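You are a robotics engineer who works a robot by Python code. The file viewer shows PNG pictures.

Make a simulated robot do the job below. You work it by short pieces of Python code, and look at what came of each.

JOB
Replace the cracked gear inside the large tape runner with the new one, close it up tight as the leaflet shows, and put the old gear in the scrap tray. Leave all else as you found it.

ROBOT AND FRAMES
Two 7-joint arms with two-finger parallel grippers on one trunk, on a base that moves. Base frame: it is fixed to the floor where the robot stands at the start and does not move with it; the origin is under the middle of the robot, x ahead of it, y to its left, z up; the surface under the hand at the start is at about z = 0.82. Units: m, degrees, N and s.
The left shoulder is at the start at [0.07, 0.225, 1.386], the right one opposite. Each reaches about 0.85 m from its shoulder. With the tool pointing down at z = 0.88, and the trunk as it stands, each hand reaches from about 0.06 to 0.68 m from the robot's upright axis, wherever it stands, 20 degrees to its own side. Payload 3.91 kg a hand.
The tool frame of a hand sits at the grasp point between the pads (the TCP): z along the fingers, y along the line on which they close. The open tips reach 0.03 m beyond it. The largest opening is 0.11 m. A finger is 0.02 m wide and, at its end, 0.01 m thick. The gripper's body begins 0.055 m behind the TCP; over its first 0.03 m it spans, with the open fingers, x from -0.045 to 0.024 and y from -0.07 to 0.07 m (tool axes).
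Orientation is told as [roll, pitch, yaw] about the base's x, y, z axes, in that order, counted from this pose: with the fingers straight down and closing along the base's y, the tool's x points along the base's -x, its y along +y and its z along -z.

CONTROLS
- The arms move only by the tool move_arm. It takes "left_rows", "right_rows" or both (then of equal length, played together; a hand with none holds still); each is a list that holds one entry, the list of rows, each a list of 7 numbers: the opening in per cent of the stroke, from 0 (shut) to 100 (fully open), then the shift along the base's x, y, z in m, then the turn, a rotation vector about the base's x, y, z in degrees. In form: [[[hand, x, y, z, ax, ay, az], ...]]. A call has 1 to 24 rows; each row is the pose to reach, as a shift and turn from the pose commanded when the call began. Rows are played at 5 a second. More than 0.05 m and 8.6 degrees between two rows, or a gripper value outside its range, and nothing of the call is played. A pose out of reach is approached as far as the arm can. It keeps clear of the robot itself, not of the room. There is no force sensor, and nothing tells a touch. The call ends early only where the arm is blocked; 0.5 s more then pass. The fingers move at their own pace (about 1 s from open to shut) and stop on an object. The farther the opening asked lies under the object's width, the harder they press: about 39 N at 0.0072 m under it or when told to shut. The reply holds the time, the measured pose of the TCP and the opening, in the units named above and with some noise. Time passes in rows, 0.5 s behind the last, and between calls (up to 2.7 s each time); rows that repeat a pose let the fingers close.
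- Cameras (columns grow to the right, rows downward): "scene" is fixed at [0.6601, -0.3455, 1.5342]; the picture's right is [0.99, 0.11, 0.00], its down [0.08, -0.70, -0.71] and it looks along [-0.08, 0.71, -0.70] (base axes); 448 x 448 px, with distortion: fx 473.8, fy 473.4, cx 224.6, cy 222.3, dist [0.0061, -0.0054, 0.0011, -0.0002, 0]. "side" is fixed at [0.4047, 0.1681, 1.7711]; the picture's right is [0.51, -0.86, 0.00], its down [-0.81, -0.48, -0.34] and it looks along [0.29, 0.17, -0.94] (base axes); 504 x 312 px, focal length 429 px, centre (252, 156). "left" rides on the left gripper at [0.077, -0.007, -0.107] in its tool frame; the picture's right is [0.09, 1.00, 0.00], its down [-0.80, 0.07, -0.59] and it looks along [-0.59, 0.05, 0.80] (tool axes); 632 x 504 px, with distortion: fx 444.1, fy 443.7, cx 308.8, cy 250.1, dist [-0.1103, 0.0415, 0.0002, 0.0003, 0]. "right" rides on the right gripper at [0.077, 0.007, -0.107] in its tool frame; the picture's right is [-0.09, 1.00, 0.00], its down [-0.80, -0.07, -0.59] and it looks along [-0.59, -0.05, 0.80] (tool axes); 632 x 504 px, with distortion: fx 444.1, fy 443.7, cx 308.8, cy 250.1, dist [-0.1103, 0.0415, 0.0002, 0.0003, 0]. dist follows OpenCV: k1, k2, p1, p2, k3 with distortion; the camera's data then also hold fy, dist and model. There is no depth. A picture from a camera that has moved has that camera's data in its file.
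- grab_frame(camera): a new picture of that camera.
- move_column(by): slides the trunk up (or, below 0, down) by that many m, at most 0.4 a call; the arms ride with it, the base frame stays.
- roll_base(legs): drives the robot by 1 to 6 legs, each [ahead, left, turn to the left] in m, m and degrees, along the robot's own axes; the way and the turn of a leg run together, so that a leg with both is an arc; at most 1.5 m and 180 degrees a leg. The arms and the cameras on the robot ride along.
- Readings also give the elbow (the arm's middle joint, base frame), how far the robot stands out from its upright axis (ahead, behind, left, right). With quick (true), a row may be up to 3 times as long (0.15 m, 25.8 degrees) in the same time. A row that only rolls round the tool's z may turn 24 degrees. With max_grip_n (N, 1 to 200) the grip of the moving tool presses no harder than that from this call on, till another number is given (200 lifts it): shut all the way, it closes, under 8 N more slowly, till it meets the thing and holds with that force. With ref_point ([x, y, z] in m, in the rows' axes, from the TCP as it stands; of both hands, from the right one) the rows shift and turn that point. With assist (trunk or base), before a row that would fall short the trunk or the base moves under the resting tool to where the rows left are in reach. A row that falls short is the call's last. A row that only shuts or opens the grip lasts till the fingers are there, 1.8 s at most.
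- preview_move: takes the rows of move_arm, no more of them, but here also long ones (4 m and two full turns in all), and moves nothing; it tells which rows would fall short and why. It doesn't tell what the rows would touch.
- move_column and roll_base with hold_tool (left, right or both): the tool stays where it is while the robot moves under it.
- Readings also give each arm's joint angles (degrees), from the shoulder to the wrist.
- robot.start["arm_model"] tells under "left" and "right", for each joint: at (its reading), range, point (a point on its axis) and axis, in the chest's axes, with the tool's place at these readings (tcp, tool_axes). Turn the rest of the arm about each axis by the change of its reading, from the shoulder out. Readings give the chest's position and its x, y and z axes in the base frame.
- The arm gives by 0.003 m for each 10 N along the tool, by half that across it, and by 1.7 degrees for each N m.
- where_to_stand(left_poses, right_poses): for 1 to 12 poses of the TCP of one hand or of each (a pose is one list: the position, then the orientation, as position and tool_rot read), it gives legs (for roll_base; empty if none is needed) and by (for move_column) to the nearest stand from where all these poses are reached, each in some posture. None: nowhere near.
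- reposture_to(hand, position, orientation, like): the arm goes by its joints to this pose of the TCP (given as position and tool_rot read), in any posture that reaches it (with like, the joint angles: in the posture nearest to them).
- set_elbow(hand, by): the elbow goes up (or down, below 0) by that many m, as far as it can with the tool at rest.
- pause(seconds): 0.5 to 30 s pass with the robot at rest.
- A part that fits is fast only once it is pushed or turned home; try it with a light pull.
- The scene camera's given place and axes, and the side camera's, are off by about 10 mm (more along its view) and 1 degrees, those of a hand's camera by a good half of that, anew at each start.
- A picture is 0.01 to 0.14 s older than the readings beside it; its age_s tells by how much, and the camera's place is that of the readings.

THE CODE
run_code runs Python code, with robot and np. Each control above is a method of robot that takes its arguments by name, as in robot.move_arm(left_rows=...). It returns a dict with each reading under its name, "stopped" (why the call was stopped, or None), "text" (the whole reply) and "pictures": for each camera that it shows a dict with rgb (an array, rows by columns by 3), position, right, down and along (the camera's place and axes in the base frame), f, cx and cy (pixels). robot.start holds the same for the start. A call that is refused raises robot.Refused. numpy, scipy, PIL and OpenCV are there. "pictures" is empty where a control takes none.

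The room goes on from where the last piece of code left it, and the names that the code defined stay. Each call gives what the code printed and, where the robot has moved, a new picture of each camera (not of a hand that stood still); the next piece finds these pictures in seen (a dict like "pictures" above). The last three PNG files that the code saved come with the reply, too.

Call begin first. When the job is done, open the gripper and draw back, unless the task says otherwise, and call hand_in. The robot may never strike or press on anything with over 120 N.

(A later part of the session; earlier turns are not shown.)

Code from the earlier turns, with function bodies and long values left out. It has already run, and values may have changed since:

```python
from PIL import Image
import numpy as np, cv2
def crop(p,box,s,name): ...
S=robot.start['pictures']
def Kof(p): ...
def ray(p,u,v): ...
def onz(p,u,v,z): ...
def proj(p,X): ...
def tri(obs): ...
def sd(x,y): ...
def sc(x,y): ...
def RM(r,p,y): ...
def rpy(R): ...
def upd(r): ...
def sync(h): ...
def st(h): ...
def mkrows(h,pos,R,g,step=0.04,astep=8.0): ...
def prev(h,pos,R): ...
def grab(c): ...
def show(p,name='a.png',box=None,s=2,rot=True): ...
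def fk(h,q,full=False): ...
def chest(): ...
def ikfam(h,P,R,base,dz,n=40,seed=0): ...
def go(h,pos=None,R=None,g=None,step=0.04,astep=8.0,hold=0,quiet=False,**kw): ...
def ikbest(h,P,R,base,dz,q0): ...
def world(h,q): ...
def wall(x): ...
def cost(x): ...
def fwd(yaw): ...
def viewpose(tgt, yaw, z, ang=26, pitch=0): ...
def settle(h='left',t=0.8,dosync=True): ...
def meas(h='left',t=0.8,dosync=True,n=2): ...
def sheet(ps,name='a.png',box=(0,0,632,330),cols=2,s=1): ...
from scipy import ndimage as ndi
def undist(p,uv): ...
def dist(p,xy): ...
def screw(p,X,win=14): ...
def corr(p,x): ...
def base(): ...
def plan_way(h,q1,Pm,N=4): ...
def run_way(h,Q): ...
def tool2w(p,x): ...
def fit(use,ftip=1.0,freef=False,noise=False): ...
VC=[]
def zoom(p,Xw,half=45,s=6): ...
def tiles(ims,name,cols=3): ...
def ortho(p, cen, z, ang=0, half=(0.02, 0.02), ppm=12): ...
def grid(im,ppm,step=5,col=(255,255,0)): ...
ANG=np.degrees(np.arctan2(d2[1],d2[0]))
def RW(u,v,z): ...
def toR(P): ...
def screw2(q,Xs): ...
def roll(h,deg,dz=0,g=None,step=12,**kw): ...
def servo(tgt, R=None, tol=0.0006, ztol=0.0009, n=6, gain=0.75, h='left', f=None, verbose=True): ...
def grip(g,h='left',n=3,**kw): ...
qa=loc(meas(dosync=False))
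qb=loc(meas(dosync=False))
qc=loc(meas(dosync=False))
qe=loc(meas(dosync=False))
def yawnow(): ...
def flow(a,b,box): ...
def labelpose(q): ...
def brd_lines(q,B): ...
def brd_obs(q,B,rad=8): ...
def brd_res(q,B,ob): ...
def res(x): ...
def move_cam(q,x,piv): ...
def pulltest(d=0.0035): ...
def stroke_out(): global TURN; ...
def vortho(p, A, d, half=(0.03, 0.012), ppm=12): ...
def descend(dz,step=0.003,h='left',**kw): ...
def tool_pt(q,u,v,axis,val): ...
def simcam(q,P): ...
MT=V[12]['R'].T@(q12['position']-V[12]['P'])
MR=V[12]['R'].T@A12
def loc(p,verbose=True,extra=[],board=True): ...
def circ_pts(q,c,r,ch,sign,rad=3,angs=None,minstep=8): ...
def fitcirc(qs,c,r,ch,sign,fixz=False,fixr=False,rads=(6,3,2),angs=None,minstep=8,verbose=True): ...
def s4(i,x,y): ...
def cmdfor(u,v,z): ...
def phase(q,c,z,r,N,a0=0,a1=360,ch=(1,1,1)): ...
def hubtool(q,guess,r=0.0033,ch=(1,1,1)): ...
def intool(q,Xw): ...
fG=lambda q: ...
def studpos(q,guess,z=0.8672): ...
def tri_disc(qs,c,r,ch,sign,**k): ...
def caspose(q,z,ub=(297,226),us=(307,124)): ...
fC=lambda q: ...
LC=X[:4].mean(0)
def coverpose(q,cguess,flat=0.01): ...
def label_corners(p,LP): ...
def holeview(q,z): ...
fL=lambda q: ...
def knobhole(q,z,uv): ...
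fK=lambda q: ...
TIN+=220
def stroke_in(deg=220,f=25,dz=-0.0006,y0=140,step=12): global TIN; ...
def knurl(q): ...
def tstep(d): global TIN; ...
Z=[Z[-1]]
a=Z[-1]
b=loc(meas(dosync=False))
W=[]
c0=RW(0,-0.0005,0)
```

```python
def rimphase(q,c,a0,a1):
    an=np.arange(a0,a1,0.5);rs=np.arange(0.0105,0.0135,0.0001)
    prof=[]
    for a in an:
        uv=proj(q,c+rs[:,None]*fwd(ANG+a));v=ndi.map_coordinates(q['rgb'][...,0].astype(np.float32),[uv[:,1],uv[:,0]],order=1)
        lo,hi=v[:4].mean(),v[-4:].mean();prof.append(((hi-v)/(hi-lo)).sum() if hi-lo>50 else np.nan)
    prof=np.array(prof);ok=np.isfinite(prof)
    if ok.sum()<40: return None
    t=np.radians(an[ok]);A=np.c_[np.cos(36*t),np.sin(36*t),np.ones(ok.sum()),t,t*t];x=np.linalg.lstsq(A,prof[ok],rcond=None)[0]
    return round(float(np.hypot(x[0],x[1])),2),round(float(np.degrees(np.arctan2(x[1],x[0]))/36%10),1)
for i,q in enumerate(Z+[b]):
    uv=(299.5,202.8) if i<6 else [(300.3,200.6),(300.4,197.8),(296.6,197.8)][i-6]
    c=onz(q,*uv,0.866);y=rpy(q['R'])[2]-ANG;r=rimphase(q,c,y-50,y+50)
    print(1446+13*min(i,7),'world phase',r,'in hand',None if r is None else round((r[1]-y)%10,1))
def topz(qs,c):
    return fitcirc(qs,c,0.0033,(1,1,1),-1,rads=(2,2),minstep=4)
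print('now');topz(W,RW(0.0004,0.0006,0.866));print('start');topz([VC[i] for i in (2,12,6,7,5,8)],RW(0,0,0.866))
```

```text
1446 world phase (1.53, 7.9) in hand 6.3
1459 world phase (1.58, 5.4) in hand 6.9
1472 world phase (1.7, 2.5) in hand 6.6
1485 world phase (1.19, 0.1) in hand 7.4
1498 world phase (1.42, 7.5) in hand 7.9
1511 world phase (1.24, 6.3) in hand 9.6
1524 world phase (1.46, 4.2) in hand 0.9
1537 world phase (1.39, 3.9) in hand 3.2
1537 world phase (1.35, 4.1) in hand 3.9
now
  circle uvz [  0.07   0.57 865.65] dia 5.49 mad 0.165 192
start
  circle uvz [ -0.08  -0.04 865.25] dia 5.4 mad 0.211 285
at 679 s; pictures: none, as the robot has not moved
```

```python
go('left',cmdfor(0.0,0.0005,0.905),RM(0,0,60),g=38,quiet=True)
go('left',cmdfor(0.0,0.0005,0.893),RM(0,0,-28),quiet=True,step=0.005)
q=servo(RW(0.0001,0.0006,0.8885),tol=0.0006,ztol=0.0006,n=4,gain=0.8)
def kcen(q):
    k=fitcirc([q],onz(q,299.6,202,0.866),0.0119,(1,0,0),1,fixz=True,rads=(5,3),angs=rpy(q['R'])[2]-ANG+np.r_[np.arange(-60,61,2.5)],minstep=10,fixr=True,verbose=False)
    return k[:3]
def kstep(d):
    if d: roll('left',-d,step=1.5)
    q=loc(meas(dosync=False,t=0.6),verbose=False);c=kcen(q);y=rpy(q['R'])[2]-ANG;r=rimphase(q,c,y-50,y+50)
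    print('yaw',round(yawnow(),1),'lag',round((rpy(q['R'])[2]-yawnow()+180)%360-180,2),'w',q['w'],'knob',(toR(c)*1000).round(1)[:2],'tool',(intool(q,c)*1000).round(1),'world phase',r)
    return q
Z=[kstep(0)]
grip(0,max_grip_n=30); Z.append(kstep(0))
for i in range(6): Z.append(kstep(3))
sheet(Z,'a.png',(260,150,340,240),4,4.5)
```

```text
servo it 4 n (3, [15, 24, 22]) err uvz [-0.53  0.54 -0.32] TCP [ -0.4   1.1 888.2] cmd [ -1.1   0.9 885.3] [  0.1   0.4 -27.9] w 0.0414
yaw -28.0 lag 0.13 w 0.0414 knob [0.2 0.4] tool [-0.7  0.8 22.2] world phase (1.4, 4.8)
  grip 0 w 0.0237 None
yaw -28.0 lag 0.19 w 0.0237 knob [-0.8  0.3] tool [-0.9 -0.1 22.2] world phase (1.36, 4.8)
yaw -31.0 lag 0.54 w 0.0237 knob [-0.3  0.5] tool [-0.6 -0.1 22.3] world phase (1.46, 3.9)
yaw -34.0 lag 0.38 w 0.024 knob [-0.2  0.5] tool [-0.3 -0.1 22.6] world phase (1.52, 3.8)
yaw -37.0 lag 0.29 w 0.024 knob [-0.2  0.5] tool [-0.5 -0.1 22.7] world phase (1.51, 3.8)
yaw -40.0 lag 0.42 w 0.0239 knob [-0.3  0.6] tool [-0.4 -0.2 22.2] world phase (1.48, 3.4)
yaw -43.0 lag 0.42 w 0.0236 knob [-0.3  0.4] tool [-0.9 -0.2 22.4] world phase (1.53, 3.8)
yaw -46.0 lag 0.33 w 0.0239 knob [-0.4  0.6] tool [-1.1 -0.2 22.4] world phase (1.6, 3.4)
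at 699 s; pictures: scene, left, side, a.png
```

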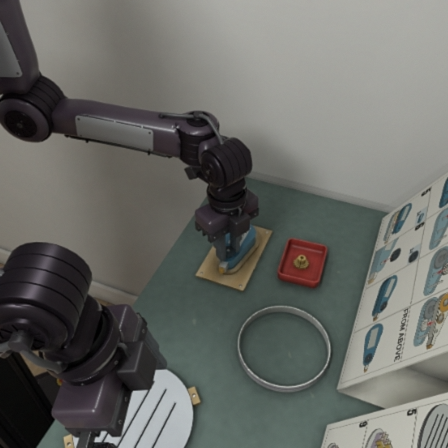

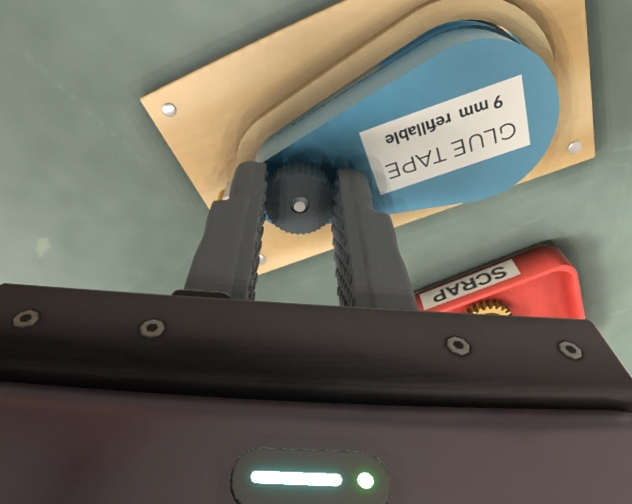

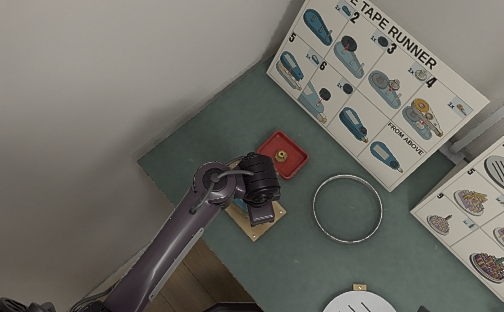

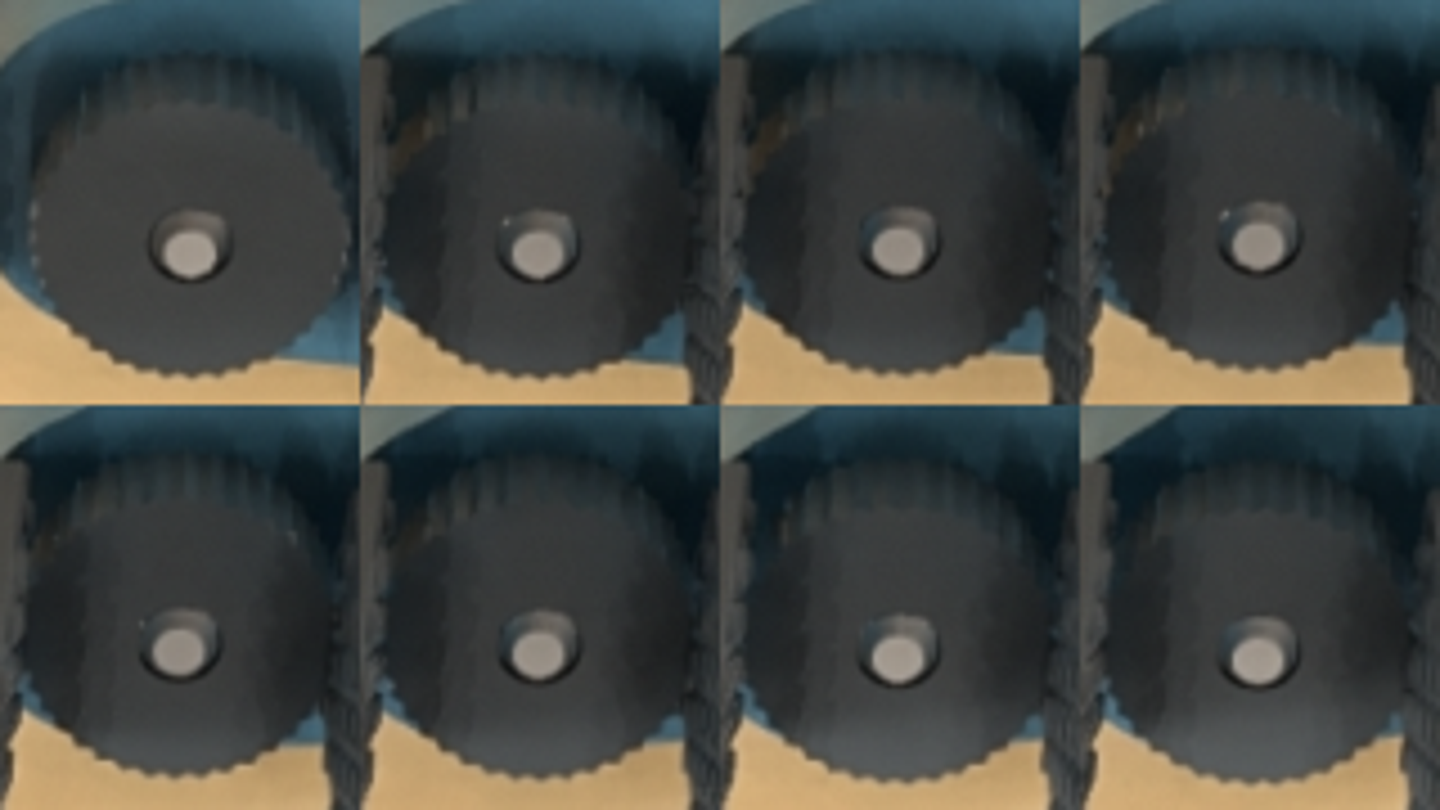

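```python
for q in (qa,qb,qc,qe):
    q2=dict(q);A=np.array([q['right'],q['down'],q['along']]).T;q2['R']=A@MR.T;q2['T']=q['position']-q2['R']@MT
    c=kcen(q2);y=rpy(q2['R'])[2]-ANG;r=rimphase(q2,c,y-50,y+50)
    print(round(y,1),r,None if r is None else round((r[1]-y)%10,1),(intool(q2,c)*1000).round(1),q['w'])
```

```text
-152.6 (1.67, 5.8) 8.4 [ 0.2 -0.3 22.6] 0.0235
-107.8 (1.84, 0.3) 8.1 [ 1.  -0.2 21.6] 0.0235
-62.7 (1.55, 2.9) 5.6 [-0.5  0.2 23.4] 0.0235
47.2 (0.28, 4.4) 7.2 [-1.3 -0.9 23.6] 0.0235
at 699 s; pictures: none, as the robot has not moved
```

```python
grip(42); descend(0.03,0.008)
P,R=viewpose(RW(0.04,-0.04,0.84),-18,0.97,24); go('left',P,R,g=100,quiet=True,max_grip_n=200); F=loc(meas(dosync=False)); coverpose(F,LC,0.05)
go('left',[0.53,0.27,0.99],RM(0,-6,-18)); settle()
show(F,'a.png',(60,0,600,310),2.4)
s1=robot.grab_frame(camera='side')['pictures']['side'];s2=robot.grab_frame(camera='scene')['pictures']['scene']
Image.fromarray(np.hstack([S['side']['rgb'],s1['rgb']])).resize((1512,468)).save('b.png')
Image.fromarray(np.hstack([S['scene']['rgb'],s2['rgb']])).resize((1344,672)).save('c.png')
```

```text
grip 42 w 0.0467 None
  loc (3, [19, 14, 40]) d [-0.7  1.1 -0.8] rms 0.15 TCP uvz [ 47.4 -11.  971.8] read [ 47.3 -11.3 972.3] cmd [ 47.4 -11.6 970. ] rpy [ -0.    0.4 -17.9] w 0.1099
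  label uvz [ 54.23  -0.73 855.28] tilt u,v, yaw [ 0.05  0.14 -1.5 ] in tool [  9.55   6.8  116.62] rms 0.29
left [0.5317 0.2689 0.993 ] [0.2, -5.6, -17.8] w 0.1099 j [-20.2, 10.4, -17.5, 122.3, 34.6, -95.1, -32.1] elb [0.1701, 0.3552, 1.1435] stop None
   err mm [ 1.7 -1.1  3. ]
at 707 s; pictures: scene, left, side, a.png, b.png, c.png
```

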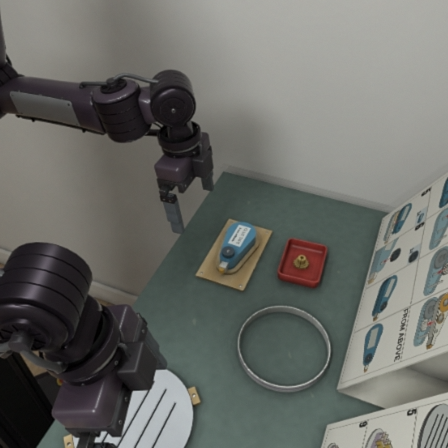

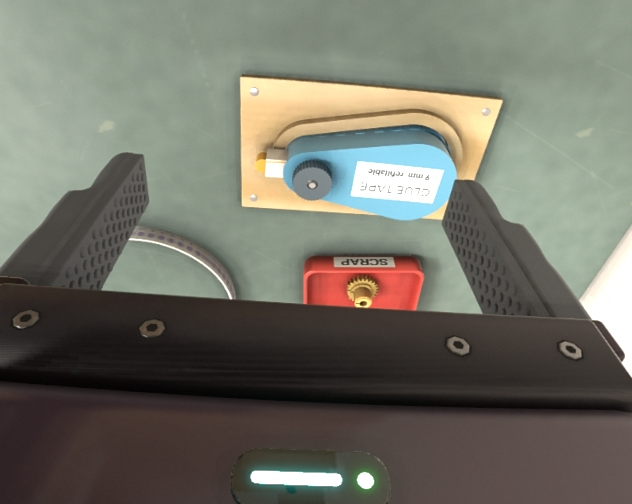

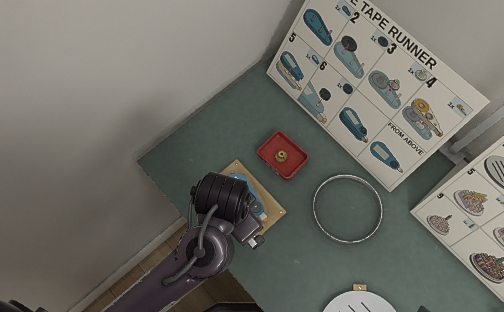

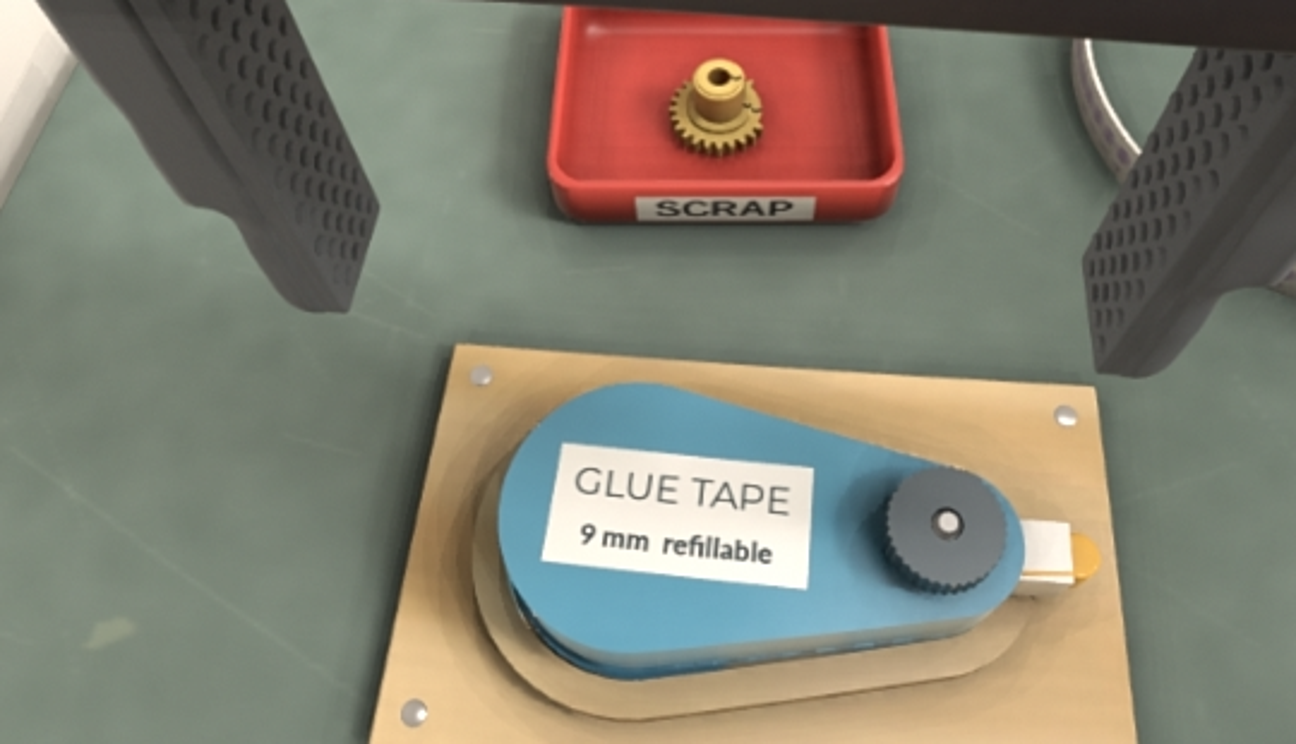

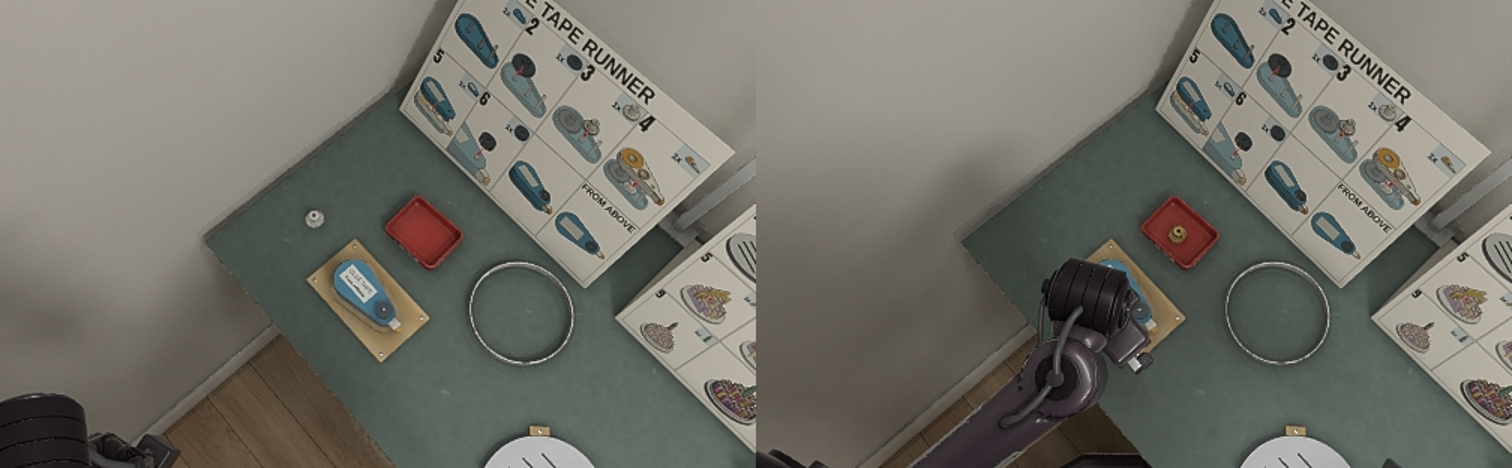

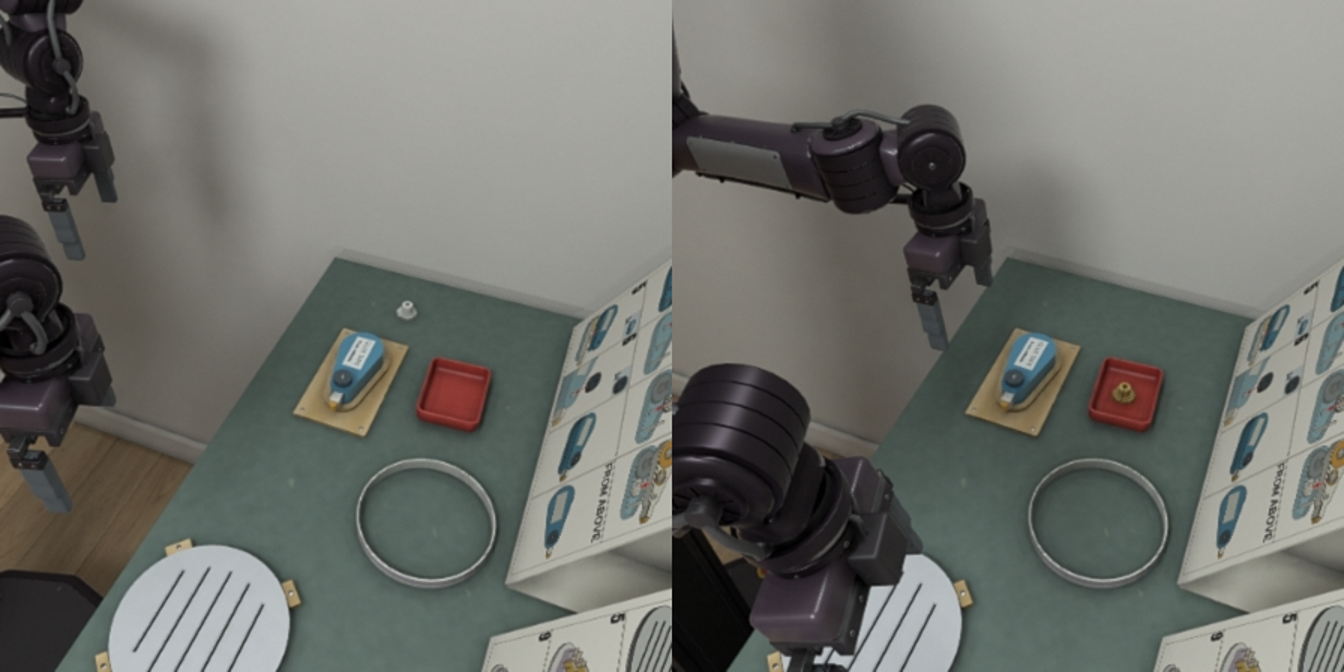

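Request:
hand_in()

```text
Handed in.
```

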